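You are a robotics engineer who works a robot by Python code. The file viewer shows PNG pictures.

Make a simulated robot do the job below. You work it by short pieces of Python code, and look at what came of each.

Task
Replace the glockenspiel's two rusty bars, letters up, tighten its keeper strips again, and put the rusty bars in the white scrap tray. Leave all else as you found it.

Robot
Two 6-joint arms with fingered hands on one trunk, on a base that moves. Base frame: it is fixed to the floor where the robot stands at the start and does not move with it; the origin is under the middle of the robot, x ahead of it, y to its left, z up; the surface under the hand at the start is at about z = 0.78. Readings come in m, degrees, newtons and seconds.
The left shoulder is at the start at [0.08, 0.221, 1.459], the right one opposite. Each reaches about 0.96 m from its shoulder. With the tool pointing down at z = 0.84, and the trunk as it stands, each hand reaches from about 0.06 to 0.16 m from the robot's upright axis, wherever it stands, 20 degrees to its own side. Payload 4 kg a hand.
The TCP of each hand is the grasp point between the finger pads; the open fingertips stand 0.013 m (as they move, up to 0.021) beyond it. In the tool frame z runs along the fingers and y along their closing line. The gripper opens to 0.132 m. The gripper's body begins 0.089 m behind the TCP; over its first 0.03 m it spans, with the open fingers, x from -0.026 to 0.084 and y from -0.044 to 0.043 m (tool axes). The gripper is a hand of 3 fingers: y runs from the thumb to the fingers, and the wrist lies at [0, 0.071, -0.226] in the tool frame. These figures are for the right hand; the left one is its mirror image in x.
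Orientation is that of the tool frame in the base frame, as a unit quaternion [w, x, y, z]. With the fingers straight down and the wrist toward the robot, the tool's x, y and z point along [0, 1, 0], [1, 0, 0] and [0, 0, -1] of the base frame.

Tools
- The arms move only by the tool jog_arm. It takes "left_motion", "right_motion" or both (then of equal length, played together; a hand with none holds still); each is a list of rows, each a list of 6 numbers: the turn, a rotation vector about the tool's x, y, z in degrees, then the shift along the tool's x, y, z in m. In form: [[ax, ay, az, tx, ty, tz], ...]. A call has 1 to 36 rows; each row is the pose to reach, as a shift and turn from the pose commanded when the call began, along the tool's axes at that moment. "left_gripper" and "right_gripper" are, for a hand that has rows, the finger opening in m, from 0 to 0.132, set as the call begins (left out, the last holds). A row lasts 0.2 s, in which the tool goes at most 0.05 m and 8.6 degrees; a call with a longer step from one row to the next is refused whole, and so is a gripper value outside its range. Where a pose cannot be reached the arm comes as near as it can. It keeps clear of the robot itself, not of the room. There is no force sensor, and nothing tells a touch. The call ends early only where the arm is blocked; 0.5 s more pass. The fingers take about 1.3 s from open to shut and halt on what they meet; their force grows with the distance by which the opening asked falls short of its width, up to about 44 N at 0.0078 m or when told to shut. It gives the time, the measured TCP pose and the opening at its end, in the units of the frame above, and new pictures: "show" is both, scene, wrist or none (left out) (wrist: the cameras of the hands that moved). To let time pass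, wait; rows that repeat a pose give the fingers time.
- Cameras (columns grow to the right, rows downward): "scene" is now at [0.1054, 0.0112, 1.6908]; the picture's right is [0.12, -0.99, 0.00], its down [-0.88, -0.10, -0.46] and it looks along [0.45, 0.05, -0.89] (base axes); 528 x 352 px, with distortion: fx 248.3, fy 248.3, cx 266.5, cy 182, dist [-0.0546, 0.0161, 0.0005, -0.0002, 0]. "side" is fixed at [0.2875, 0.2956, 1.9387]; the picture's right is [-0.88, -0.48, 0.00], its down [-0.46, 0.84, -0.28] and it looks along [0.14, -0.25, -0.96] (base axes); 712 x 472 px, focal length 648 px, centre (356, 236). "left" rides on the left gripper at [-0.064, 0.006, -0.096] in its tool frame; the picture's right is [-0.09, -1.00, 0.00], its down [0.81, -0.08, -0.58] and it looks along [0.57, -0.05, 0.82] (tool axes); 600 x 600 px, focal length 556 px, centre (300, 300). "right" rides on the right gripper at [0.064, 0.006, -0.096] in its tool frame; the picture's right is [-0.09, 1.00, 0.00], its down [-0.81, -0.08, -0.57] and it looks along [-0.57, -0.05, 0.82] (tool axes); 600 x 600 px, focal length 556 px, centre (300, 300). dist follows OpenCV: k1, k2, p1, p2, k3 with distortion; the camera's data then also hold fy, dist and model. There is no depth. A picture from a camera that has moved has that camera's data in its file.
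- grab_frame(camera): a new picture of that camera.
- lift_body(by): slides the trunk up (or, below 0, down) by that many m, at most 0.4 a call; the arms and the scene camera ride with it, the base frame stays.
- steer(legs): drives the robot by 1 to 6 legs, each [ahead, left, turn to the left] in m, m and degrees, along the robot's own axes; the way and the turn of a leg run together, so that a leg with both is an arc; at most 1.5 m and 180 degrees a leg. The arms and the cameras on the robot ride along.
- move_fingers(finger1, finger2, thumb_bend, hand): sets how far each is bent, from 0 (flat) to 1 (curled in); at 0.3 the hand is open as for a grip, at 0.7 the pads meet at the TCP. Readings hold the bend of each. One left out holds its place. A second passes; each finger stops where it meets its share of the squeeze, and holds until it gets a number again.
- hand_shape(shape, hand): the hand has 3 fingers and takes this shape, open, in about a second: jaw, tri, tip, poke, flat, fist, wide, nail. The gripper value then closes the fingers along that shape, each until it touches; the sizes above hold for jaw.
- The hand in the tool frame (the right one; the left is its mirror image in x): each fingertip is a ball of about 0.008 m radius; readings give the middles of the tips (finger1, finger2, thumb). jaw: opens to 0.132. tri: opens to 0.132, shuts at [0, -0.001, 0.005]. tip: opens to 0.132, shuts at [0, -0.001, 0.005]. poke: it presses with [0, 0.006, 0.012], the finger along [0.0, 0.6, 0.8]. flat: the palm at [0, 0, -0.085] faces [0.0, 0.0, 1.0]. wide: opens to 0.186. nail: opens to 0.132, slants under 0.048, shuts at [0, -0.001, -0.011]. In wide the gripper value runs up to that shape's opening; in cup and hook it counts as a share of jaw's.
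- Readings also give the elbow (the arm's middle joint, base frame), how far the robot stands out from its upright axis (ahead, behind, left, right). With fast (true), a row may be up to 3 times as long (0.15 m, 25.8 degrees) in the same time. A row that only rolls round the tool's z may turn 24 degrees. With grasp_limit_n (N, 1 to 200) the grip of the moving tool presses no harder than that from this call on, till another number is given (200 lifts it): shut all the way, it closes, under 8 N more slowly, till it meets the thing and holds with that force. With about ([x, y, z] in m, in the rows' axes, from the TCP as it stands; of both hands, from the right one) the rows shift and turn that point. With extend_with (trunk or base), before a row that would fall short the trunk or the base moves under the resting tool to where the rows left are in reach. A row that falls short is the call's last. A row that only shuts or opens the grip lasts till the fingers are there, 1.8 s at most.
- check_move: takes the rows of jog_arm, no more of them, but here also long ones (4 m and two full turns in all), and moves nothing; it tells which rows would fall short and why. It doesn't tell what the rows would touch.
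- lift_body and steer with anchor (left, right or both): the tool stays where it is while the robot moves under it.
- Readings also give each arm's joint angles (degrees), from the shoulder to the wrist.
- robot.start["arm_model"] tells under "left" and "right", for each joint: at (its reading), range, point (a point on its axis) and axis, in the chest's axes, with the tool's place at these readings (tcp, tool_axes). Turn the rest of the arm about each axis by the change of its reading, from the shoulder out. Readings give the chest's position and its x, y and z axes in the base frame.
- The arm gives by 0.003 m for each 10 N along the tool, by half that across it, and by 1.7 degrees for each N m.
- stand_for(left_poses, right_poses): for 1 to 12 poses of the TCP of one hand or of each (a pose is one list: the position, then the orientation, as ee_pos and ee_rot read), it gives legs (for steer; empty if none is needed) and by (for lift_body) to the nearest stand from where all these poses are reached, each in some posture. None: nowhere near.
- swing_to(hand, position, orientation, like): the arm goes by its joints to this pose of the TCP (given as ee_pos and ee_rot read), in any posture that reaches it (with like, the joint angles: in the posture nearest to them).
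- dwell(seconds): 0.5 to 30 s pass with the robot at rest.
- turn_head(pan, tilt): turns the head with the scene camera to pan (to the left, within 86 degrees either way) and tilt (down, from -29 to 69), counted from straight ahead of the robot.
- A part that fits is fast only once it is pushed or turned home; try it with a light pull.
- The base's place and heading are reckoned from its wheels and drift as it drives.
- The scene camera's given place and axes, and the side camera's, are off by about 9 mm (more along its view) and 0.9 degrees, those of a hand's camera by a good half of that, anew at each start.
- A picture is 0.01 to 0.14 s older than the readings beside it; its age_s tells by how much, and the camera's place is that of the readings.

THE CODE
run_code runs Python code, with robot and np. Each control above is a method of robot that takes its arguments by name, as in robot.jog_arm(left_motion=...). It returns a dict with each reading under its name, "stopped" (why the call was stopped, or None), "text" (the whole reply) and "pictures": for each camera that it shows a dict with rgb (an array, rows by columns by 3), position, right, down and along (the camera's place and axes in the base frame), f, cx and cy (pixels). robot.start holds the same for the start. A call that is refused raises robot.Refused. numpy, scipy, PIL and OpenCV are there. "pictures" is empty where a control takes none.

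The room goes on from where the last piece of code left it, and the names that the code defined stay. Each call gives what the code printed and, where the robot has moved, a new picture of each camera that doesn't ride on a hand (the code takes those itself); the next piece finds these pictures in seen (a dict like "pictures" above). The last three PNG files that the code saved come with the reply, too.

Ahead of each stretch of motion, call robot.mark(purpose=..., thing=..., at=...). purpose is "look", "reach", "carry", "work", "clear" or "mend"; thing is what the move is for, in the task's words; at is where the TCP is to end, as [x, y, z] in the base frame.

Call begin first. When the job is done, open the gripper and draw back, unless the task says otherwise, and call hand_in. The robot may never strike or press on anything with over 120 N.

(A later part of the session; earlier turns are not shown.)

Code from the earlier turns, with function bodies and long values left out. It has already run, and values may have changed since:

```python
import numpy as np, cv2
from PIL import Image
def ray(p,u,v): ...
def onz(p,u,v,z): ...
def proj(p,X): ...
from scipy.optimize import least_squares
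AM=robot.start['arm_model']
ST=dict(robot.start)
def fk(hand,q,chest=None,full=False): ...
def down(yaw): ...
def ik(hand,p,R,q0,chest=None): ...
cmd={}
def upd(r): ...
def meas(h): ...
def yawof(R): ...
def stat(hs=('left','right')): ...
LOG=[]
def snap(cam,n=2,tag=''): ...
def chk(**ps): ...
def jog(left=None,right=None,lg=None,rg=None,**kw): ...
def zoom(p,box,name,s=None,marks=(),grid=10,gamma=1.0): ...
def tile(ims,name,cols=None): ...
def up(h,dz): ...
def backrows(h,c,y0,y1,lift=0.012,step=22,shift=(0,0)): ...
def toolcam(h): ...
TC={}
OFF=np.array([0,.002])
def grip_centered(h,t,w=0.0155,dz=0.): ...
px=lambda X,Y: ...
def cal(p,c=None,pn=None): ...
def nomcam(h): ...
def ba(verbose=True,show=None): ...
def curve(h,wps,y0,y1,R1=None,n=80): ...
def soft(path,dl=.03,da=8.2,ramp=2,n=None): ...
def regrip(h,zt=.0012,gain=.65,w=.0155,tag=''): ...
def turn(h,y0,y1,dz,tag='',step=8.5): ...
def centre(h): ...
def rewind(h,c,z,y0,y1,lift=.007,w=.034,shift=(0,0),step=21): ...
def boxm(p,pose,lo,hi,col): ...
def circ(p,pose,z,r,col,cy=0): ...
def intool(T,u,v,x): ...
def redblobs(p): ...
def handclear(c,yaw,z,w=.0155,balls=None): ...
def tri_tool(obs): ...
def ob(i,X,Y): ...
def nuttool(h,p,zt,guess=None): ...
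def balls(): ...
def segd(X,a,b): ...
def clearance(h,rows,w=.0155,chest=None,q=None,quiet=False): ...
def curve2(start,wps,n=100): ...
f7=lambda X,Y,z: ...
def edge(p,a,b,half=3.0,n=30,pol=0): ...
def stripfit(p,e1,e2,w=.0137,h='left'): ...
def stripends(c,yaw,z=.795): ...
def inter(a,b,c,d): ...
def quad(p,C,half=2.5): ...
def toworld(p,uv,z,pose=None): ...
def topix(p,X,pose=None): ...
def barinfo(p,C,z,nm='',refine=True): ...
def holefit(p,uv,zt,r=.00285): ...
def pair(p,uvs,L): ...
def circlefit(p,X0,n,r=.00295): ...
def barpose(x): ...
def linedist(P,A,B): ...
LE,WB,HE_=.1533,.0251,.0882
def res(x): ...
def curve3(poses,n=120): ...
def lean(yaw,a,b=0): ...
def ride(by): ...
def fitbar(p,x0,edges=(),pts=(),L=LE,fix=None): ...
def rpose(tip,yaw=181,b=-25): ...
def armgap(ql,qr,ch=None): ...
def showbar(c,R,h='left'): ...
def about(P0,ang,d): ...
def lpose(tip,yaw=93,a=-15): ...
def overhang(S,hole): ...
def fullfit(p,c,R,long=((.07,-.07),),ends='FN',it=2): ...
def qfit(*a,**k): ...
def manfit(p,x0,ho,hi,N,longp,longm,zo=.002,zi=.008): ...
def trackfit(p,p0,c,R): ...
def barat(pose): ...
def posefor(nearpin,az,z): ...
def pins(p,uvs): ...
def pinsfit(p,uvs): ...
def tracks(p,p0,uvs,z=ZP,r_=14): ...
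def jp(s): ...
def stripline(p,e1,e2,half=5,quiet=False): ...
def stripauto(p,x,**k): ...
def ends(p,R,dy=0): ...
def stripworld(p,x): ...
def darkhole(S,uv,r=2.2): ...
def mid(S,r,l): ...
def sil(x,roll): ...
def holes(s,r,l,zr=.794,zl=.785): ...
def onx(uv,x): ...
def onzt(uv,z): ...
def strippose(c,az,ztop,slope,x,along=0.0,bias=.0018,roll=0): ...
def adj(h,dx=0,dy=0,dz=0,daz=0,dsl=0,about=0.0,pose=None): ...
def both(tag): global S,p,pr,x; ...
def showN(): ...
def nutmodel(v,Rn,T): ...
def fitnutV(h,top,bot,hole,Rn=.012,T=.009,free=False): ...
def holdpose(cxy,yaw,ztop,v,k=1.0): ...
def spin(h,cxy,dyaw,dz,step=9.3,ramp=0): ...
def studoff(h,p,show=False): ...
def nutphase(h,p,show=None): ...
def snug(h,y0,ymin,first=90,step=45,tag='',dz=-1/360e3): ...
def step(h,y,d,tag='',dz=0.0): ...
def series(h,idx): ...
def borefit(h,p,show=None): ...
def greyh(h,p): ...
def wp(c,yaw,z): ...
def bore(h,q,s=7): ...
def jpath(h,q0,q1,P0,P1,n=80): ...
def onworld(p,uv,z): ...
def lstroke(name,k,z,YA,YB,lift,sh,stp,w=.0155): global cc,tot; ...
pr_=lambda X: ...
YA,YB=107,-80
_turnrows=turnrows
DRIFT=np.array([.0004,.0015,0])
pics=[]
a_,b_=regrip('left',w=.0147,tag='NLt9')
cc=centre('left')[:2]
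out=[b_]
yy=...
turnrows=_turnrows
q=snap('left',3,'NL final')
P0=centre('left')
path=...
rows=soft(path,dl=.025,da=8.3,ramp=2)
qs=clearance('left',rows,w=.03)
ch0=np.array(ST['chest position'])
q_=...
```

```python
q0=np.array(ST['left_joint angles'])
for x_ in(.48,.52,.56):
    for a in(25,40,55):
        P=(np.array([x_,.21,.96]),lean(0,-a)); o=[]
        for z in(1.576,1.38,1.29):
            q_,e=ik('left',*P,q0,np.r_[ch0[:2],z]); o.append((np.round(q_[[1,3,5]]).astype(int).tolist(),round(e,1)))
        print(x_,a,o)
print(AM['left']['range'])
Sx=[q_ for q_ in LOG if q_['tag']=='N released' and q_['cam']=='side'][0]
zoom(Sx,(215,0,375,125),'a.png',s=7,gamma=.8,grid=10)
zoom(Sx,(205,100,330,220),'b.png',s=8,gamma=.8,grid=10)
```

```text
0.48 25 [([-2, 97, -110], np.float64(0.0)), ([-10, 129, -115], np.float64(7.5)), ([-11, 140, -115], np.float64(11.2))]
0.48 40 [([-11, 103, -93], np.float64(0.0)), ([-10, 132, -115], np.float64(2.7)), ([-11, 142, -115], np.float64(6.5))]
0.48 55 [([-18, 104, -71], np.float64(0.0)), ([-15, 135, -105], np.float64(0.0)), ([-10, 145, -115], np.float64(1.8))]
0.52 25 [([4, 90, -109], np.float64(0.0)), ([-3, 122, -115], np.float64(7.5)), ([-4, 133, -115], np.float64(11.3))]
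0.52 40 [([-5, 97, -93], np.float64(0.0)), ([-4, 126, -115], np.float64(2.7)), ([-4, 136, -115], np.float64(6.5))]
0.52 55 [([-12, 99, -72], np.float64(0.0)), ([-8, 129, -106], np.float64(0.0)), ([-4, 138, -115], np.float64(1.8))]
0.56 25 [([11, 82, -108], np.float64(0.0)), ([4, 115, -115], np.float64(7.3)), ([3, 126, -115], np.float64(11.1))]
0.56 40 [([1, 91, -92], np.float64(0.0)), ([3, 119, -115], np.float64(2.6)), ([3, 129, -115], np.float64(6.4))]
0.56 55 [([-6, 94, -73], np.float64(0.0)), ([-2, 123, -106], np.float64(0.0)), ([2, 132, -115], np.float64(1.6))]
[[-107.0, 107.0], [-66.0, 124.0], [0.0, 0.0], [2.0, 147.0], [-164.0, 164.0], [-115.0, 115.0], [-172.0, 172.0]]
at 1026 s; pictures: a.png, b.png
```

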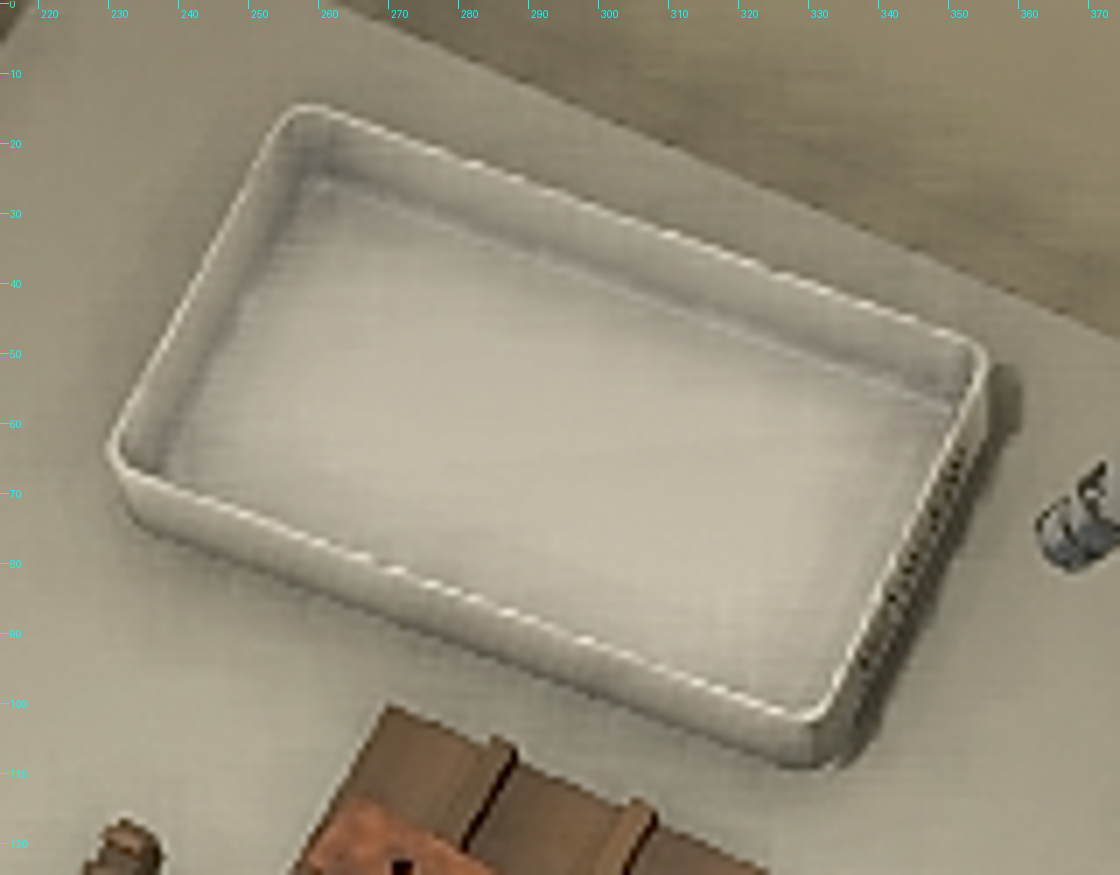

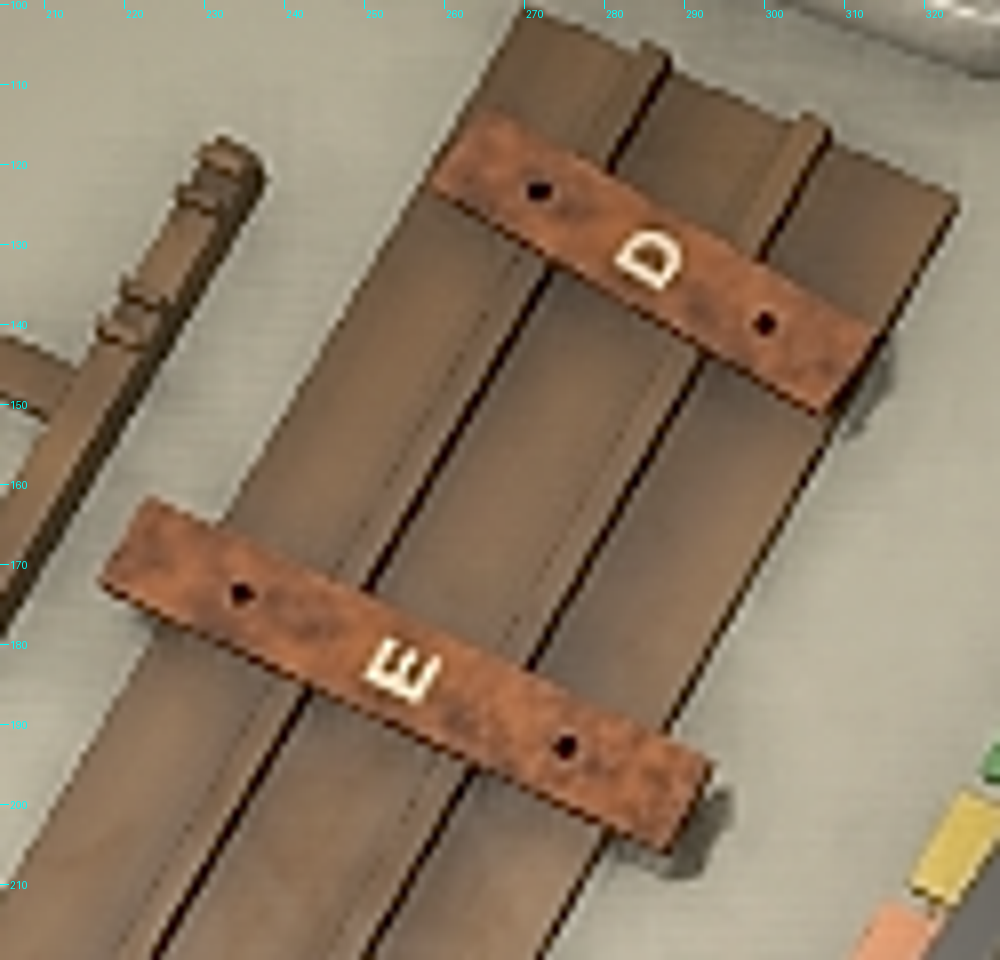

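```python
s=cal(Sx); off=np.array([.001,-.0016,0])
rim=[(255.5,13),(357.5,49.5),(330.5,104),(228.5,64.5)]
for z in(.812,.82): print(z,[np.round(onz(s,*u,z)+off,3)[:2].tolist() for u in rim])
print('outer foot',np.round(onz(s,250,81.3,.78)+off,4),np.round(onz(s,315,106,.78)+off,4),'inner floor',np.round(onz(s,270,28,.783)+off,4),np.round(onz(s,345,56,.783)+off,4))
BARS={}
for n,h1,h2,cs in(('D',(271.8,123.2),(300.1,139.8),[(265.5,112.5),(315,141.5),(307.5,151),(258.5,122.5)]),('E',(234.5,173.5),(275.2,192.7),[(223.3,161.5),(293.3,195),(287,206),(216.8,172)])):
    A,B=onz(s,*h1,.8016)+off,onz(s,*h2,.8016)+off; C=[onz(s,*u,.8016) for u in cs]
    BARS[n]=((A+B)/2,np.degrees(np.arctan2(*(A-B)[1::-1]))); print(n,BARS[n],'len',np.linalg.norm(C[0]-C[1]),'wid',np.linalg.norm(C[1]-C[2]),np.linalg.norm(C[0]-C[3]))
for u in[(281,117),(300.5,127),(251,170),(271,180)]: print('rib',np.round(onz(s,*u,.7966)+off,4))
qr=np.array(ST['right_joint angles'])
for yaw,qq in((-87,[0,40,0,50,50,-70,90]),(93,[0,40,0,50,-50,-70,-90])):
    for z in(1.45,1.40,1.36,1.32,1.28):
        o=[]
        for P in([.673,.002,.805],[.676,-.114,.805],[.725,-.267,.797],[.70,-.15,.87]):
            q_,e=ik('right',np.array(P),down(yaw),qq,np.r_[ch0[:2],z]); o.append((np.round(q_[[3,5,6]]).astype(int).tolist(),round(float(e),1)))
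        print(yaw,z,o)
print([(i,q_['tag'],np.round(q_['cmd'][0],4).tolist(),round(yawof(q_['cmd'][1]),1),np.round(q_['tips'][:,1:]*1e3).astype(int).tolist()) for i,q_ in enumerate(LOG[:250]) if i>195 and q_['cam'] in('left','right')])
```

```text
0.812 [[0.861, -0.31], [0.641, -0.335], [0.628, -0.205], [0.846, -0.184]]
0.82 [[0.857, -0.305], [0.638, -0.331], [0.626, -0.202], [0.842, -0.18]]
outer foot [ 0.8038 -0.1857  0.78  ] [ 0.6623 -0.201   0.78  ] inner floor [ 0.8312 -0.309   0.783 ] [ 0.6645 -0.3262  0.783 ]
D (array([ 0.677 , -0.1179,  0.8016]), np.float64(-3.310515736446645)) len 0.11473056602496073 wid 0.024061086322164228 0.02475023400818077
E (array([0.6738, 0.0012, 0.8016]), np.float64(2.6752033905604025)) len 0.1502441382610729 wid 0.024286856359244727 0.023982577295998085
rib [ 0.7028 -0.1416  0.7966]
rib [ 0.6589 -0.1414  0.7966]
rib [ 0.6955 -0.0192  0.7966]
rib [ 0.6519 -0.0201  0.7966]
-87 1.45 [([12, -58, 77], 1.9), ([12, -66, 70], 0.9), ([12, -68, 59], 4.6), ([22, -78, 76], 0.0)]
-87 1.4 [([19, -67, 84], 0.0), ([35, -80, 82], 0.0), ([12, -74, 63], 2.7), ([43, -89, 86], 0.0)]
-87 1.36 [([40, -77, 94], 0.0), ([48, -87, 88], 0.0), ([12, -79, 66], 1.4), ([52, -95, 91], 0.0)]
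-87 1.32 [([50, -83, 100], 0.0), ([56, -92, 93], 0.0), ([12, -84, 69], 0.2), ([58, -100, 95], 0.0)]
-87 1.28 [([57, -89, 104], 0.0), ([63, -98, 97], 0.0), ([34, -95, 78], 0.0), ([63, -104, 99], 0.0)]
93 1.45 [([12, -75, -53], 4.3), ([12, -73, -60], 2.0), ([12, -61, -68], 3.7), ([12, -78, -67], 0.4)]
93 1.4 [([12, -81, -56], 2.5), ([12, -80, -64], 0.1), ([12, -68, -73], 1.7), ([37, -92, -78], 0.0)]
93 1.36 [([12, -86, -58], 1.2), ([38, -93, -74], 0.0), ([12, -73, -76], 0.4), ([47, -98, -84], 0.0)]
93 1.32 [([12, -91, -61], 0.0), ([49, -99, -80], 0.0), ([33, -84, -86], 0.0), ([54, -103, -88], 0.0)]
93 1.28 [([35, -103, -70], 0.0), ([56, -105, -84], 0.0), ([44, -91, -91], 0.0), ([59, -108, -92], 0.0)]
[(196, 'rustE_hover', [0.4772, 0.206, 0.862], np.float64(-178.8), [[94, -7], [92, -7], [-93, -8]]), (197, 'rustE_down', [0.479, 0.2018, 0.8258], np.float64(-178.9), [[90, -6], [91, -7], [-91, -6]]), (198, 'rustE_shut', [0.479, 0.2018, 0.8258], np.float64(-178.9), [[83, -1], [83, -2], [-82, -2]]), (200, 'rustE_up', [0.479, 0.2018, 0.8638], np.float64(-178.9), [[82, 1], [82, 1], [-82, 0]]), (201, 'rustE_hoverL', [0.456, 0.2052, 0.868], np.float64(90.0), [[24, 4], [24, 5], [-26, 5]]), (202, 'observer', [0.495, -0.225, 1.038], np.float64(160.0), [[80, 2], [81, 2], [-82, 0]]), (205, 'rustE_downL', [0.4565, 0.2044, 0.8435], np.float64(89.8), [[24, 4], [24, 5], [-25, 4]]), (206, 'rustE_shutL', [0.4565, 0.2044, 0.8435], np.float64(89.8), [[17, 5], [16, 4], [-18, 4]]), (207, 'seesaw0', [0.498, 0.2036, 0.8492], np.float64(91.0), [[26, 5], [25, 5], [-27, 4]]), (208, 'seesaw0', [0.3313, 0.1815, 0.8515], np.float64(-165.0), [[80, 2], [81, 2], [-82, 0]]), (211, 'seesaw1', [0.498, 0.2011, 0.8492], np.float64(91.2), [[26, 5], [25, 5], [-27, 4]]), (212, 'seesaw2', [0.498, 0.2016, 0.8502], np.float64(91.3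), [[26, 5], [25, 5], [-27, 4]]), (213, 'seesaw3', [0.498, 0.2016, 0.8502], np.float64(91.3), [[26, 5], [25, 5], [-27, 4]]), (214, 'seesaw4', [0.499, 0.2016, 0.8497], np.float64(91.3), [[26, 5], [25, 5], [-27, 4]]), (215, 'seesaw_grip', [0.499, 0.2016, 0.8497], np.float64(91.3), [[13, 4], [15, 5], [-13, 2]]), (216, 'seesaw5', [0.4986, 0.202, 0.8515], np.float64(91.5), [[25, 5], [26, 6], [-27, 4]]), (218, 'seesaw6', [0.478, 0.2018, 0.8508], np.float64(91.8), [[24, 5], [24, 6], [-26, 5]]), (219, 'seesaw_grip2', [0.478, 0.2018, 0.8508], np.float64(91.8), [[20, 5], [19, 5], [-18, 5]]), (220, 'rustE_upL', [0.4819, 0.202, 0.8703], np.float64(91.8), [[20, 5], [19, 5], [-19, 3]]), (221, 'rustE_rest', [0.6752, 0.003, 0.8061], np.float64(92.8), [[18, 4], [18, 5], [-19, 4]]), (222, 'rustE_released', [0.6752, 0.003, 0.8061], np.float64(92.8), [[24, 4], [24, 4], [-24, 4]]), (224, 'push_hover', [0.6188, 0.311, 0.8228], np.float64(93.0), [[24, 6], [24, 5], [-25, 4]]), (227, 'push1', [0.6149, 0.3604, 0.8074], np.float64(93.0), [[24, 6], [24, 5], [-26, 4]]), (229, 'push2', [0.6142, 0.3733, 0.8074], np.float64(93.0), [[24, 6], [24, 5], [-26, 4]]), (232, 'newE_hover', [0.6084, 0.4587, 0.826], np.float64(-177.0), [[24, 6], [24, 5], [-26, 4]]), (234, 'newE_down', [0.6086, 0.454, 0.7939], np.float64(-176.7), [[24, 6], [24, 5], [-26, 4]]), (235, 'newE_shut', [0.6094, 0.4546, 0.7952], np.float64(-176.9), [[20, 5], [19, 6], [-19, 4]]), (236, 'newE_up', [0.6094, 0.4546, 0.8072], np.float64(-176.9), [[17, 5], [17, 5], [-18, 4]]), (237, 'newE_down2', [0.6129, 0.4554, 0.794], np.float64(-177.3), [[23, 6], [24, 5], [-25, 5]]), (238, 'newE_shut2', [0.6129, 0.4551, 0.7935], np.float64(-177.3), [[19, 5], [20, 5], [-20, 4]]), (239, 'newE_shut3', [0.6129, 0.4551, 0.7935], np.float64(-177.3), [[19, 4], [20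, 5], [-18, 3]]), (240, 'newE_up2', [0.6109, 0.4551, 0.8015], np.float64(-177.3), [[19, 4], [18, 5], [-20, 2]]), (241, 'newE_up3', [0.6109, 0.4515, 0.8135], np.float64(-177.3), [[19, 4], [18, 5], [-19, 3]]), (242, 'newE_up4', [0.6109, 0.4515, 0.8135], np.float64(-177.3), [[19, 4], [18, 5], [-19, 3]]), (244, 'newE_over', [0.5033, 0.203, 0.8624], np.float64(91.9), [[19, 4], [18, 5], [-19, 4]]), (245, 'newE_over2', [0.5021, 0.2021, 0.8553], np.float64(91.1), [[19, 4], [18, 5], [-19, 4]]), (246, 'newE_low', [0.5017, 0.2021, 0.8458], np.float64(91.1), [[19, 4], [18, 5], [-19, 4]]), (247, 'newE_released', [0.5019, 0.2023, 0.8445], np.float64(91.1), [[22, 5], [21, 5], [-22, 4]])]
at 1026 s; pictures: none, as the robot has not moved
```

```python
pj=LOG[221]; c=TC['left']; print(pj['tips']*1e3)
Image.fromarray((255*(pj['rgb']/255.)**.55).astype(np.uint8)).resize((1200,1200),Image.BICUBIC).save('a.png')
for i in(219,220,221,238,239,240,242): print(i,LOG[i]['tag'],np.round(LOG[i]['cmd'][0][2],4),np.round(LOG[i]['tcp'][0][2],4))
```

```text
[[-12.4  17.6   4.2]
 [ 11.9  18.1   4.9]
 [  0.  -19.4   3.7]]
219 seesaw_grip2 0.8508 0.8507
220 rustE_upL 0.8703 0.8709
221 rustE_rest 0.8061 0.805
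238 newE_shut2 0.7935 0.7964
239 newE_shut3 0.7935 0.7963
240 newE_up2 0.8015 0.8011
242 newE_up4 0.8135 0.8147
at 1026 s; pictures: a.png
```

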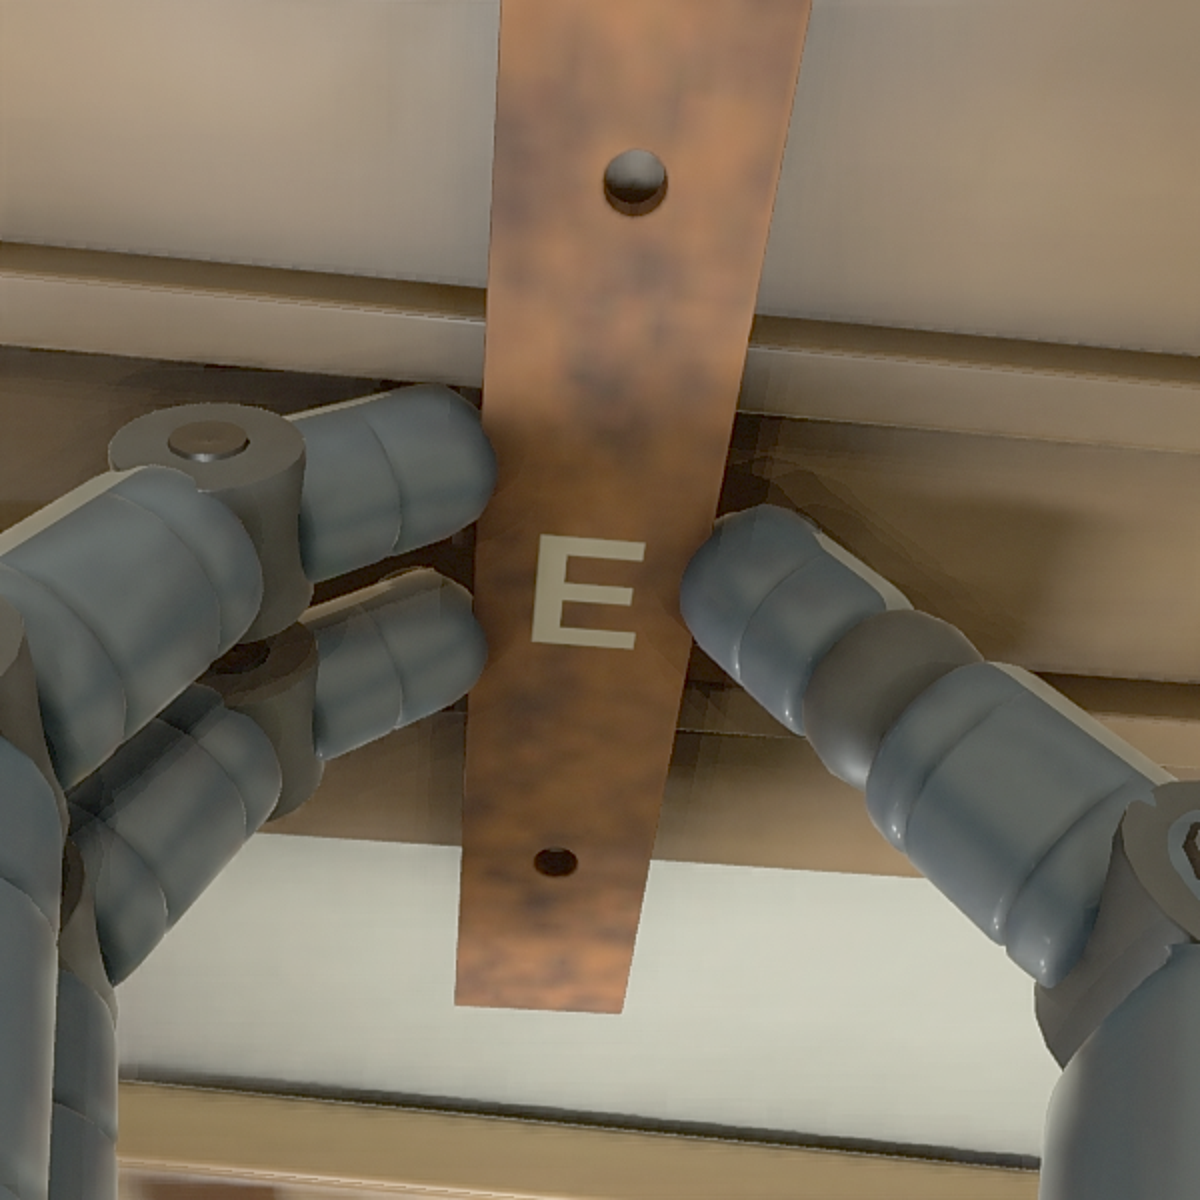

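```python
def onx(uv,x):
    o,d=ray(c,*uv); return np.round((o+d*(x-o[0])/d[0])*1e3,1)
print('finger knuckle',onx((104,220),-.0225),'its back',onx((54,226),-.0215),'mid phalanx back',onx((0,277),-.016),onx((60,236),-.016))
print('thumb knuckle',onx((447,349),0),'mid back',onx((500,332),-.002),onx((585,390),-.002),'joint',onx((607,426),-.0115))
```

```text
finger knuckle [-22.5  32.4 -16.5] its back [-21.5  39.8 -18.1] mid phalanx back [-16.   46.1 -25.6] [-16.   41.8 -11.8]
thumb knuckle [  0.  -30.5 -14.5] mid back [ -2.  -41.8 -10.2] [ -2.  -52.8 -25.5] joint [-11.5 -44.3 -43.3]
at 1026 s; pictures: none, as the robot has not moved
```

```python
ZL=1.255
for P in([.673,.002,.805],[.681,-.118,.805],[.73,-.272,.798],[.735,-.245,.80],[.70,-.15,.85],[.73,-.26,.85]):
    q_,e=ik('right',np.array(P),down(-87),[0,40,0,50,50,-70,90],np.r_[ch0[:2],ZL]); print(P,np.round(q_),round(e,1))
for P,yaw in(([.58,-.08,.885],-87),([.6,-.06,.885],-87),([.56,-.1,.885],-87),([.56,-.1,.885],-100),([.6,-.06,.9],-87)):
    o=[]
    for z in(1.576,1.4,ZL):
        q_,e=ik('right',np.array(P),down(yaw),[0,20,0,60,40,-70,80],np.r_[ch0[:2],z]); o.append((np.round(q_[[3,5,6]]).astype(int).tolist(),round(float(e),1)))
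    print(P,yaw,o)
for x_,z_,a in((.56,.95,70),(.6,.95,70),(.56,.95,75)):
    o=[]
    for z in(1.576,1.4,ZL):
        q_,e=ik('left',np.array([x_,.21,z_]),lean(0,-a),q0,np.r_[ch0[:2],z]); o.append((np.round(q_[[1,3,5]]).astype(int).tolist(),round(float(e),1),np.round(fk('left',q_,np.r_[ch0[:2],z],True)[2][3],2).tolist()))
    print(x_,a,o)
```

```text
[0.673, 0.002, 0.805] [-15.  41.   0.  61.  39. -92. 106.] 0.0
[0.681, -0.118, 0.805] [  -3.   39.    0.   64.   41. -100.   99.] 0.0
[0.73, -0.272, 0.798] [ 10.  53.   0.  36.  39. -98.  80.] 0.0
[0.735, -0.245, 0.8] [  8.  54.   0.  37.  39. -97.  82.] 0.0
[0.7, -0.15, 0.85] [  -0.   44.    0.   63.   42. -105.   99.] 0.0
[0.73, -0.26, 0.85] [   9.   52.    0.   47.   41. -105.   87.] 0.0
[0.58, -0.08, 0.885] -87 [([46, -73, 82], 0.0), ([83, -98, 103], 0.0), ([98, -114, 118], 0.0)]
[0.6, -0.06, 0.885] -87 [([34, -68, 80], 0.0), ([78, -95, 103], 0.0), ([92, -111, 118], 0.0)]
[0.56, -0.1, 0.885] -87 [([54, -76, 82], 0.0), ([88, -100, 103], 0.0), ([103, -115, 118], 0.4)]
[0.56, -0.1, 0.885] -100 [([58, -69, 93], 0.0), ([92, -93, 113], 0.0), ([106, -110, 128], 0.0)]
[0.6, -0.06, 0.9] -87 [([41, -71, 83], 0.0), ([80, -97, 105], 0.0), ([93, -112, 119], 0.0)]
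0.56 70 [([-11, 89, -48], 0.0, [0.05, 0.22, 1.2]), ([-13, 120, -78], 0.0, [0.03, 0.22, 1.03]), ([-2, 137, -105], 0.0, [0.1, 0.22, 0.88])]
0.6 70 [([-5, 83, -48], 0.0, [0.09, 0.22, 1.2]), ([-6, 114, -78], 0.0, [0.08, 0.22, 1.02]), ([3, 130, -104], 0.0, [0.14, 0.22, 0.88])]
0.56 75 [([-12, 87, -40], 0.0, [0.04, 0.22, 1.2]), ([-15, 119, -69], 0.0, [0.02, 0.22, 1.03]), ([-6, 137, -96], 0.0, [0.08, 0.22, 0.88])]
at 1026 s; pictures: none, as the robot has not moved
```

```python
r=robot.check_move(right_motion=[[0,0,0,0,0,0]]); print(r['text']); pm,Rm=meas('right'); print([np.round(pm+Rm@t_,4) for t_ in np.array(ST['right_fingertips'])],cmd['right'][0],pm)
P0,R0_=cmd['left']
pathL=curve3([(P0,R0_),(P0+[0,-.001,.016],lean(1,-4)),(np.array([.44,.265,.895]),lean(0,-14)),(np.array([.49,.225,.925]),lean(0,-40)),(np.array([.56,.21,.95]),lean(0,-70))])
rowsL=soft(pathL,dl=.03,da=7,ramp=2); qs=clearance('left',rowsL,w=.03); r=chk(left=rowsL)
pathR=curve2([*cmd['right'][0],-15],[[.49,-.125,.889,-30],[.55,-.08,.887,-62],[.6,-.05,.885,-87]])
rowsR=soft(pathR,dl=.03,da=7,ramp=2); r=chk(right=rowsR); print(len(rowsL),len(rowsR))
```

```text
every row is in reach
right fingertips at the last pose, as now bent (base frame): [[0.485, -0.129, 0.884], [0.479, -0.153, 0.883], [0.438, -0.129, 0.885]]
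[array([ 0.4848, -0.1297,  0.8843]), array([ 0.4794, -0.1527,  0.8826]), array([ 0.4381, -0.1288,  0.8841])] [ 0.4608 -0.1362  0.8902] [ 0.4603 -0.1354  0.8889]
0 [0.427 0.291 0.867] 1 block 20 [  10    9    0   68   -6 -114   -9] 0.0
1 [0.428 0.288 0.88 ] 1 block 27 [  10    5    0   75   -6 -114  -10] 0.0
2 [0.438 0.268 0.893] 0 block 42 [   8    1    0   83   -4 -111   -8] 0.0
3 [0.448 0.255 0.902] 0 block 54 [   6   -2    0   88   -2 -107   -6] 0.0
4 [0.46  0.244 0.91 ] 0 block 64 [   4   -4    0   91   -1 -102   -4] 0.0
5 [0.473 0.234 0.917] 0 block 73 [  3  -6   0  94   0 -96  -3] 0.0
6 [0.486 0.227 0.923] 0 block 79 [  1  -8   0  95   0 -89  -1] 0.0
7 [0.5   0.222 0.929] 0 block 82 [  1 -10   0  96   0 -82  -1] 0.0
8 [0.514 0.217 0.935] 0 block 85 [  0 -11   0  95   0 -74   0] 0.0
9 [0.529 0.213 0.941] 0 block 88 [ -1 -11   0  94   0 -66   1] 0.0
10 [0.544 0.211 0.946] 0 block 90 [ -1 -11   0  92  -1 -57   2] 0.0
11 [0.555 0.21  0.949] 0 block 91 [ -2 -11   0  90  -1 -51   2] 0.0
12 [0.56 0.21 0.95] 0 block 91 [ -2 -11   0  89  -1 -48   2] 0.0
worst mm 20.0 ('block', 0) ik err 0.0
every row is in reach
left fingertips at the last pose, as now bent (base frame): [[0.571, 0.2, 0.967], [0.567, 0.224, 0.963], [0.555, 0.212, 0.928]]
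every row is in reach
right fingertips at the last pose, as now bent (base frame): [[0.613, -0.07, 0.88], [0.589, -0.073, 0.878], [0.598, -0.026, 0.881]]
13 13
at 1026 s; pictures: scene, side
```

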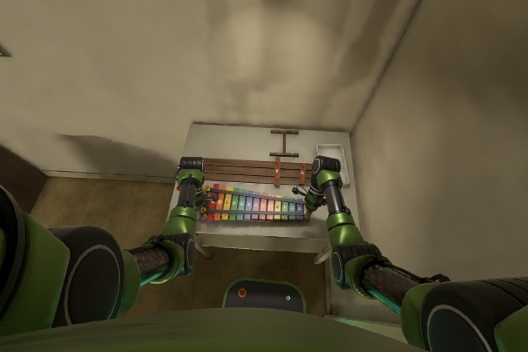

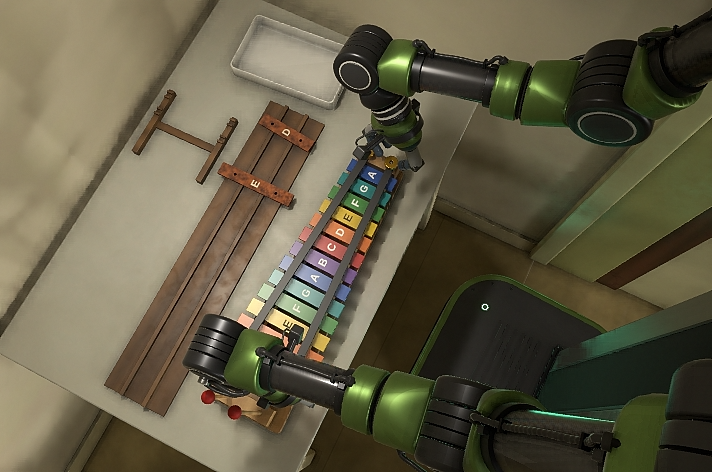

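```python
robot.mark(purpose='clear',thing='near left thumb nut',at=[.56,.21,.95])
jog(left=rowsL); print(balls())
cmd['right']=(np.array([.4605,-.1353,.889]),down(-15))
pathR=curve2([*cmd['right'][0],-15],[[.49,-.125,.889,-30],[.55,-.08,.887,-62],[.6,-.05,.885,-87]])
robot.mark(purpose='reach',thing='rusty E bar',at=[.674,.001,.805])
jog(right=soft(pathR,dl=.03,da=7,ramp=2),rg=.036); stat()
r=upd(robot.lift_body(by=float(ZL-ST['chest position'][2]),anchor='both')); stat()
S=snap('side',3,'nuts done'); pr=snap('right',2,'pre E'); Image.fromarray(pr['rgb']).save('a.png')
Image.fromarray(S['rgb']).resize((1424,944),Image.BICUBIC).save('b.png')
```

```text
[(207.8, 396.6), (234.1, 411.7)]
left p [0.5596 0.2113 0.9505] yaw -1.0 z [ 0.9391  0.0061 -0.3437] w 0.0302 bend [0.61, 0.61, 0.61] q [-2.0, -11.5, 0.0, 89.8, -1.9, -48.3, 2.9]
    meas-cmd mm [-0.4  1.3  0.5] deg [0.4 0.1 0.2]
right p [ 0.6006 -0.0506  0.8868] yaw -87.0 z [ 0.0019  0.0021 -1.    ] w 0.0352 bend [0.59, 0.59, 0.59] q [-10.8, 31.1, 0.0, 37.0, 43.4, -68.3, 81.0]
    meas-cmd mm [ 0.6 -0.6  1.8] deg [ 0.1 -0.1 -0. ]
t 1032.0 chest [0.0033, -0.0, 1.5766] base [0.0001, -0.0014, -0.0]
left p [0.5597 0.2108 0.9511] yaw -0.9 z [ 0.9388  0.003  -0.3444] w 0.0302 bend [0.61, 0.61, 0.61] q [-2.1, -2.6, 0.0, 137.7, -1.5, -105.0, 1.3]
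    meas-cmd mm [-0.3  0.8  1.1] deg [0.4 0.1 0.1]
right p [ 0.5989 -0.0487  0.887 ] yaw -87.1 z [ 0.0039  0.0041 -1.    ] w 0.0352 bend [0.59, 0.59, 0.59] q [-10.9, 30.8, 0.0, 93.3, 43.0, -110.4, 118.4]
    meas-cmd mm [-1.1  1.3  2. ] deg [ 0.2 -0.2 -0.1]
t 1037.3 chest [0.0039, 0.0012, 1.2563] base [0.0001, -0.0014, -0.0]
at 1037 s; pictures: scene, side, a.png, b.png
```

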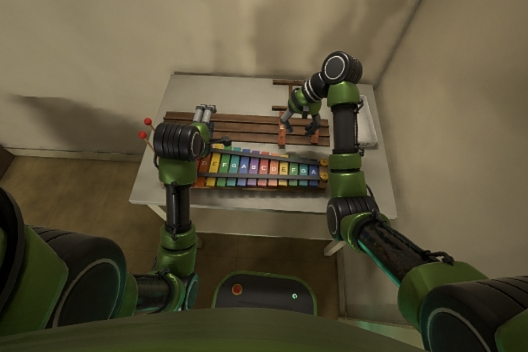

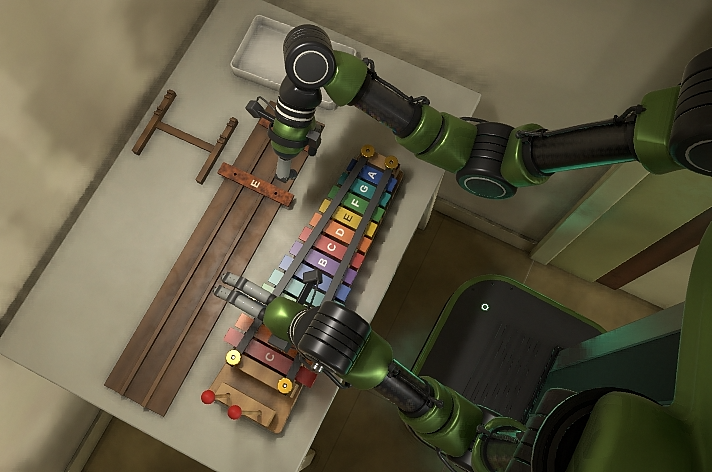

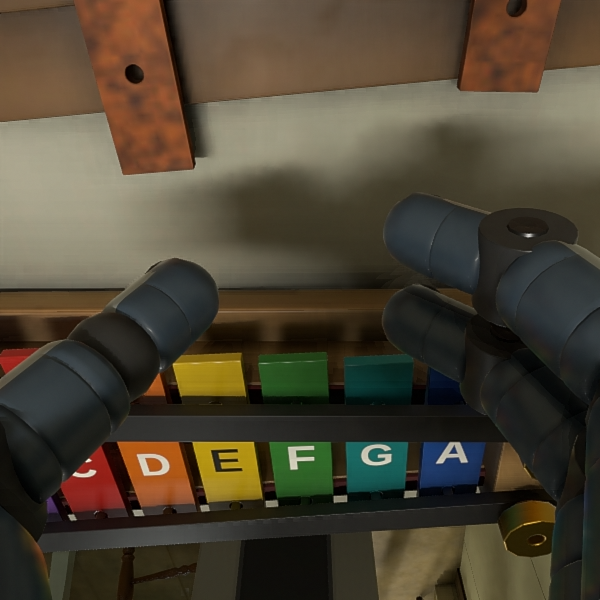

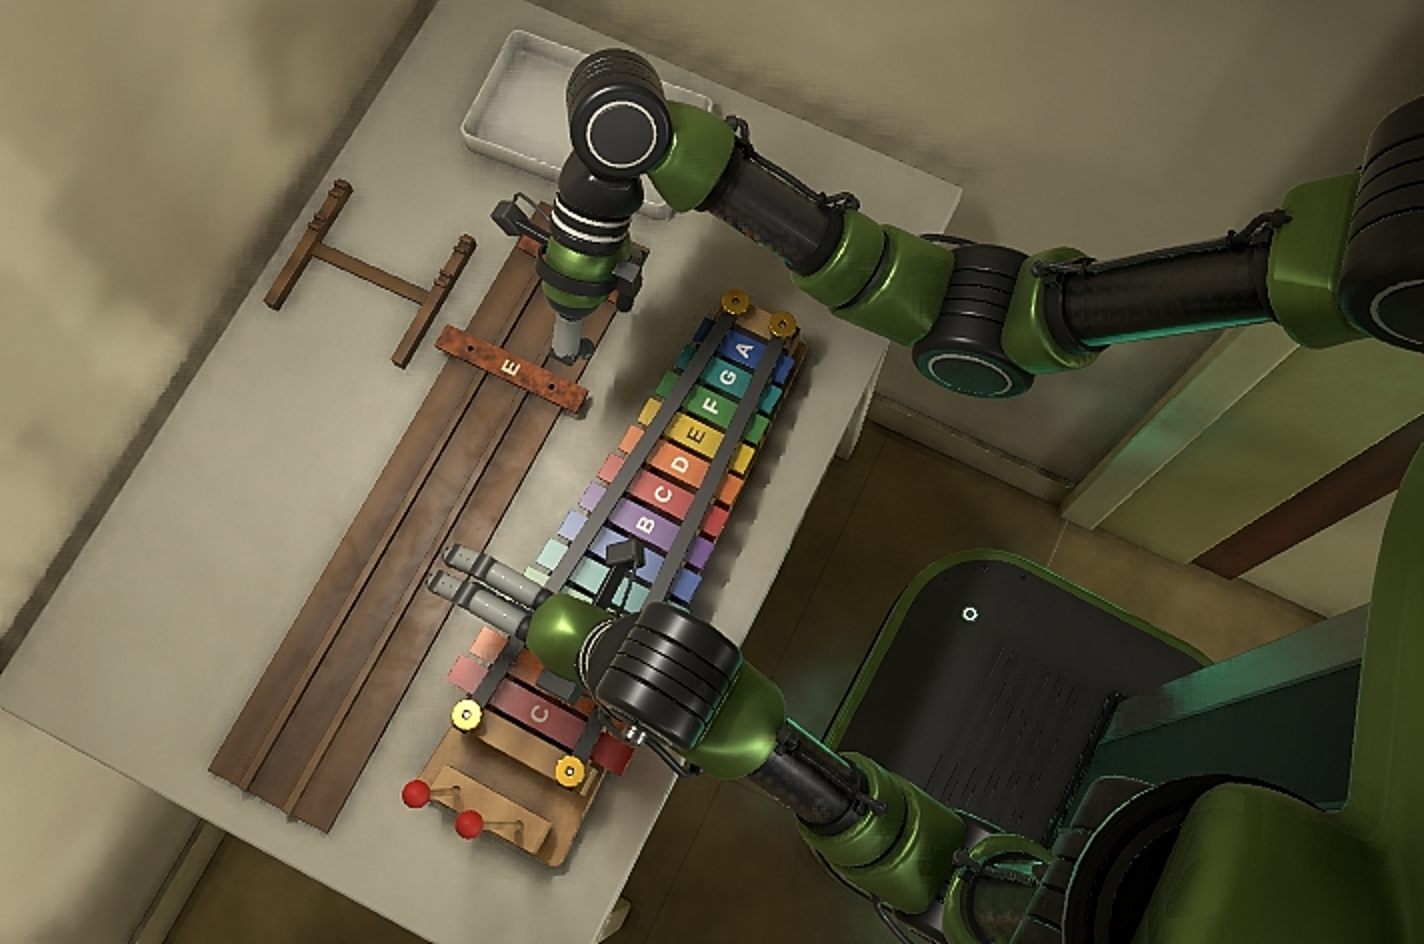

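```python
gE=np.array([.6738,.0012]); yE=-87.3
path=curve2([*cmd['right'][0],-87],[[.645,-.018,.868,yE],[*(gE+[-.003,-.002]),.84,yE],[*gE,.826,yE]])
jog(right=soft(path,dl=.025,da=7,ramp=2)); stat(['right'])
pr=snap('right',2,'E over'); Image.fromarray((255*(pr['rgb']/255.)**.7).astype(np.uint8)).resize((1200,1200),Image.BICUBIC).save('a.png')
```

```text
right p [0.6729 0.0022 0.8276] yaw -87.6 z [-0.002  0.002 -1.   ] w 0.0352 bend [0.59, 0.59, 0.59] q [-14.2, 40.7, 0.0, 65.4, 39.3, -94.8, 109.2]
    meas-cmd mm [-0.9  1.   1.6] deg [ 0.1  0.1 -0.3]
t 1039.1 chest [0.0041, 0.0014, 1.2563] base [0.0001, -0.0014, -0.0]
at 1039 s; pictures: scene, side, a.png
```

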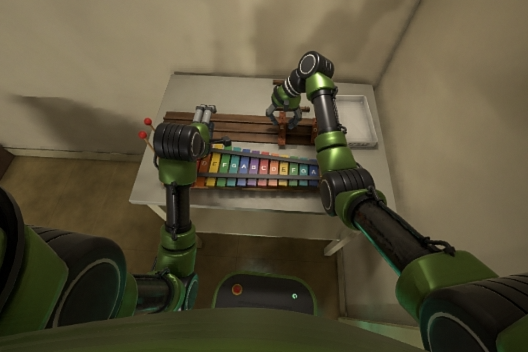

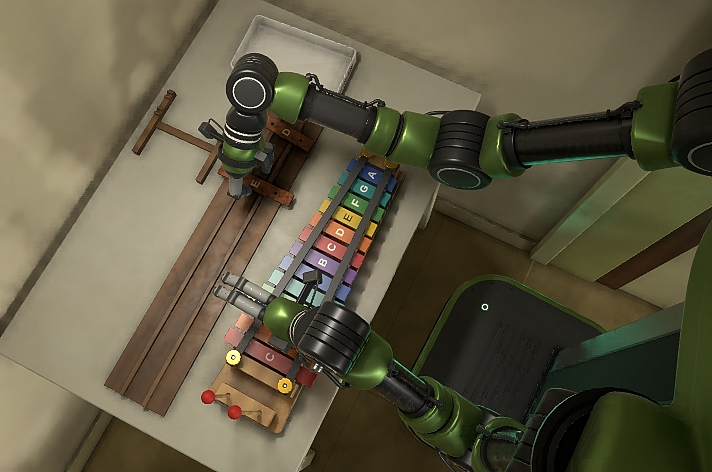

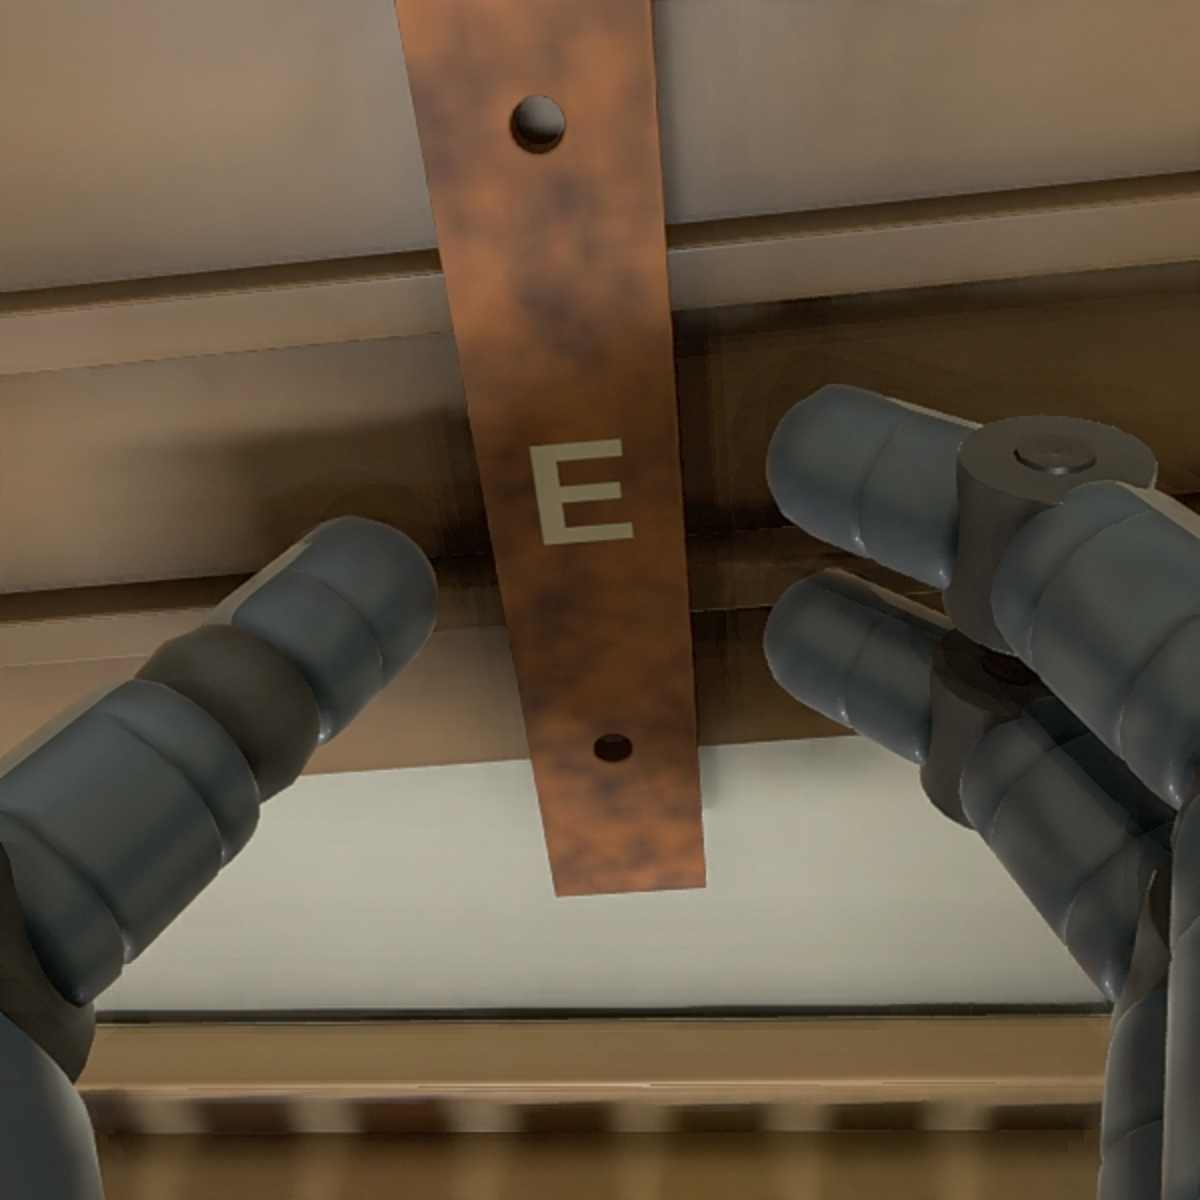

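```python
c=TC['right']; zt=meas('right')[0][2]-.8016
H1,H2=onz(c,269,61.7,zt),onz(c,306.5,373.5,zt); print(np.round(H1*1e3,1),np.round(H2*1e3,1),'mid',np.round((H1+H2)*500,1),'spacing',np.linalg.norm(H1-H2),'ang',np.degrees(np.arctan2(*(H1-H2)[1::-1])))
print('width',np.linalg.norm(onz(c,278,448,zt)-onz(c,353,443.3,zt)))
for uv in[(345,154),(400,149),(345,124.5),(345,304.5),(380,303),(345,284),(100,305.5),(100,329)]: print(uv,np.round(onz(c,*uv,zt+.005)*1e3,1))
```

```text
[42.6 -3.2 26. ] [-45.2  -2.9  26. ] mid [-1.3 -3.  26. ] spacing 0.08779289673406605 ang -0.19870206663936035
width 0.024956527990214243
(345, 154) [19.4 11.9 31. ]
(400, 149) [19.5 24.9 31. ]
(345, 124.5) [26.5 12.2 31. ]
(345, 304.5) [-24.5   9.9  31. ]
(380, 303) [-24.9  19.8  31. ]
(345, 284) [-17.6  10.2  31. ]
(100, 305.5) [-18.5 -59.4  31. ]
(100, 329) [-26.8 -61.9  31. ]
at 1039 s; pictures: none, as the robot has not moved
```

```python
def barline(p,x,half=6):
    c=TC[p['cam']]; sx=1 if p['cam']=='left' else -1; E=[]
    def pts(x,s): return [proj(c,np.array([sx*t,x[0]+x[2]*sx*t+s*WB/2,x[1]+x[3]*sx*t])) for t in(-.045,.045)]
    for s in(1,-1):
        a,b=pts(x,s); e=edge(p,a,b,half=half,n=60); E.append(edge(p,e[0],e[1],half=2,n=60))
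    s=least_squares(lambda x:np.array([linedist(q,*pts(x,s)) for e,s in zip(E,(1,-1)) for q in e[:2]]),x,x_scale=[.001,.001,.01,.01])
    print('bar y %.2f z %.2f yaw %.2f pitch %.2f'%(s.x[0]*1e3,s.x[1]*1e3,np.degrees(s.x[2]),np.degrees(s.x[3])),[round(e[2],2) for e in E]); return s.x
print(WB); barline(LOG[221],[0,.003,0,0]); barline(LOG[242],[0,.003,0,0]); barline(LOG[238],[0,.003,0,0])
xb=barline(pr,[-.003,.025,0,0])
pp,R=cmd['right']; gE=(pp+R@[.0016,xb[0]+.0004,0])[:2]; yE=-87.3
jog(right=[(np.r_[gE,z],down(yE)) for z in(.822,.815,.809,.806,.805)]); stat(['right'])
pr=snap('right',2,'E down'); xb=barline(pr,[0,.003,0,0]); print(np.round(pr['tips']*1e3,1).tolist())
Image.fromarray((255*(pr['rgb']/255.)**.7).astype(np.uint8)).save('a.png')
```

```text
0.0251
bar y -0.71 z 4.15 yaw -0.13 pitch -0.46 [0.43, 0.16]
bar y -0.53 z 5.45 yaw 0.29 pitch 0.71 [0.55, 0.95]
bar y -0.58 z 3.22 yaw 0.64 pitch -0.20 [0.56, 0.15]
bar y -3.17 z 25.95 yaw -0.30 pitch 0.57 [0.19, 0.21]
right p [0.6757 0.0039 0.8064] yaw -87.6 z [-0.     0.002 -1.   ] w 0.0357 bend [0.59, 0.6, 0.59] q [-14.5, 40.6, 0.0, 61.9, 39.1, -91.9, 107.1]
    meas-cmd mm [ 0.4 -0.1  1.4] deg [ 0.1  0.  -0.3]
t 1040.9 chest [0.0039, 0.0014, 1.2563] base [0.0001, -0.0014, -0.0]
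bar y -0.15 z 4.37 yaw -0.25 pitch 0.17 [0.18, 0.13]
[[12.2, 26.2, 4.7], [-12.6, 24.7, 4.6], [0.4, -26.6, 4.3]]
at 1041 s; pictures: scene, side, a.png
```

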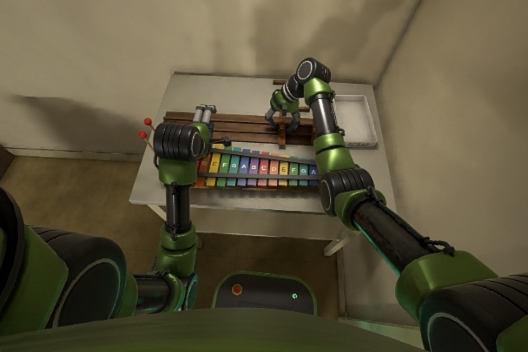

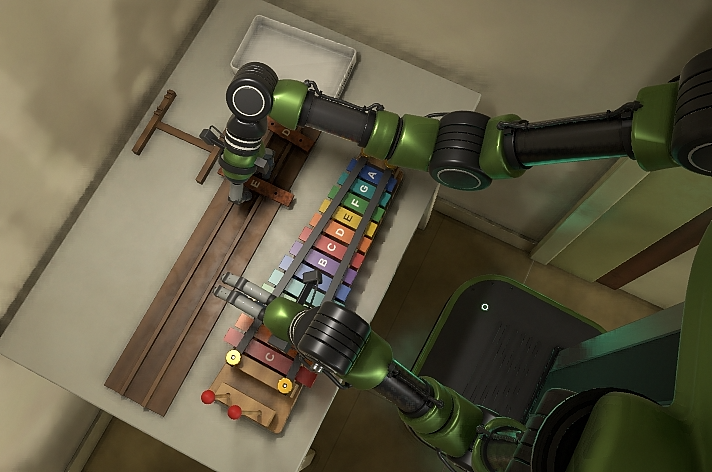

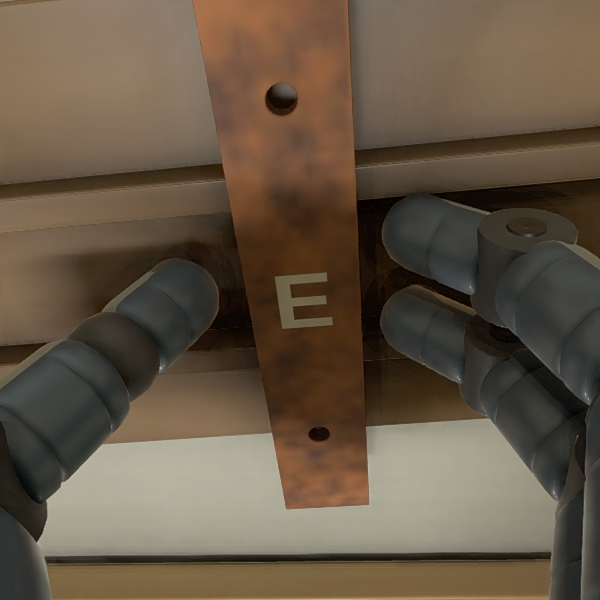

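```python
jog(right=[(np.r_[gE,z],down(yE)) for z in(.8035,.8028)])
pr=snap('right',2,'E down2'); stat(['right']); xb=barline(pr,xb)
if xb[1]<.0034:
    jog(right=[cmd['right']],rg=.019,grasp_limit_n=7)
    pr=snap('right',2,'E shut'); print(ST['right_grip_width'],np.round(pr['tips']*1e3,1).tolist()); xb=barline(pr,xb)
    robot.mark(purpose='carry',thing='rusty E bar',at=[.738,-.27,.798])
    jog(right=[up('right',d) for d in(0,.002,.005,.009,.013)],grasp_limit_n=10)
    pr=snap('right',2,'E up'); print(ST['right_grip_width'],np.round(pr['tips']*1e3,1).tolist()); xb=barline(pr,xb)
Image.fromarray((255*(pr['rgb']/255.)**.7).astype(np.uint8)).save('a.png')
```

```text
right p [0.6746 0.0035 0.8041] yaw -87.7 z [-0.     0.002 -1.   ] w 0.0367 bend [0.59, 0.59, 0.59] q [-14.5, 40.5, 0.0, 61.7, 39.0, -91.7, 106.9]
    meas-cmd mm [-0.7 -0.5  1.3] deg [ 0.1  0.  -0.4]
t 1041.5 chest [0.0038, 0.0014, 1.2563] base [0.0001, -0.0014, -0.0]
bar y -0.51 z 2.67 yaw -0.32 pitch 0.33 [0.2, 0.12]
0.0241 [[11.9, 19.1, 4.6], [-12.2, 19.8, 5.5], [-0.1, -17.8, 3.6]]
bar y 0.68 z 1.06 yaw -0.91 pitch 0.14 [0.22, 0.22]
0.0226 [[11.3, 19.5, 4.8], [-12.2, 19.8, 5.5], [-0.3, -18.6, 4.0]]
bar y 0.37 z 1.26 yaw -1.02 pitch 0.24 [0.25, 0.2]
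at 1045 s; pictures: scene, side, a.png
```

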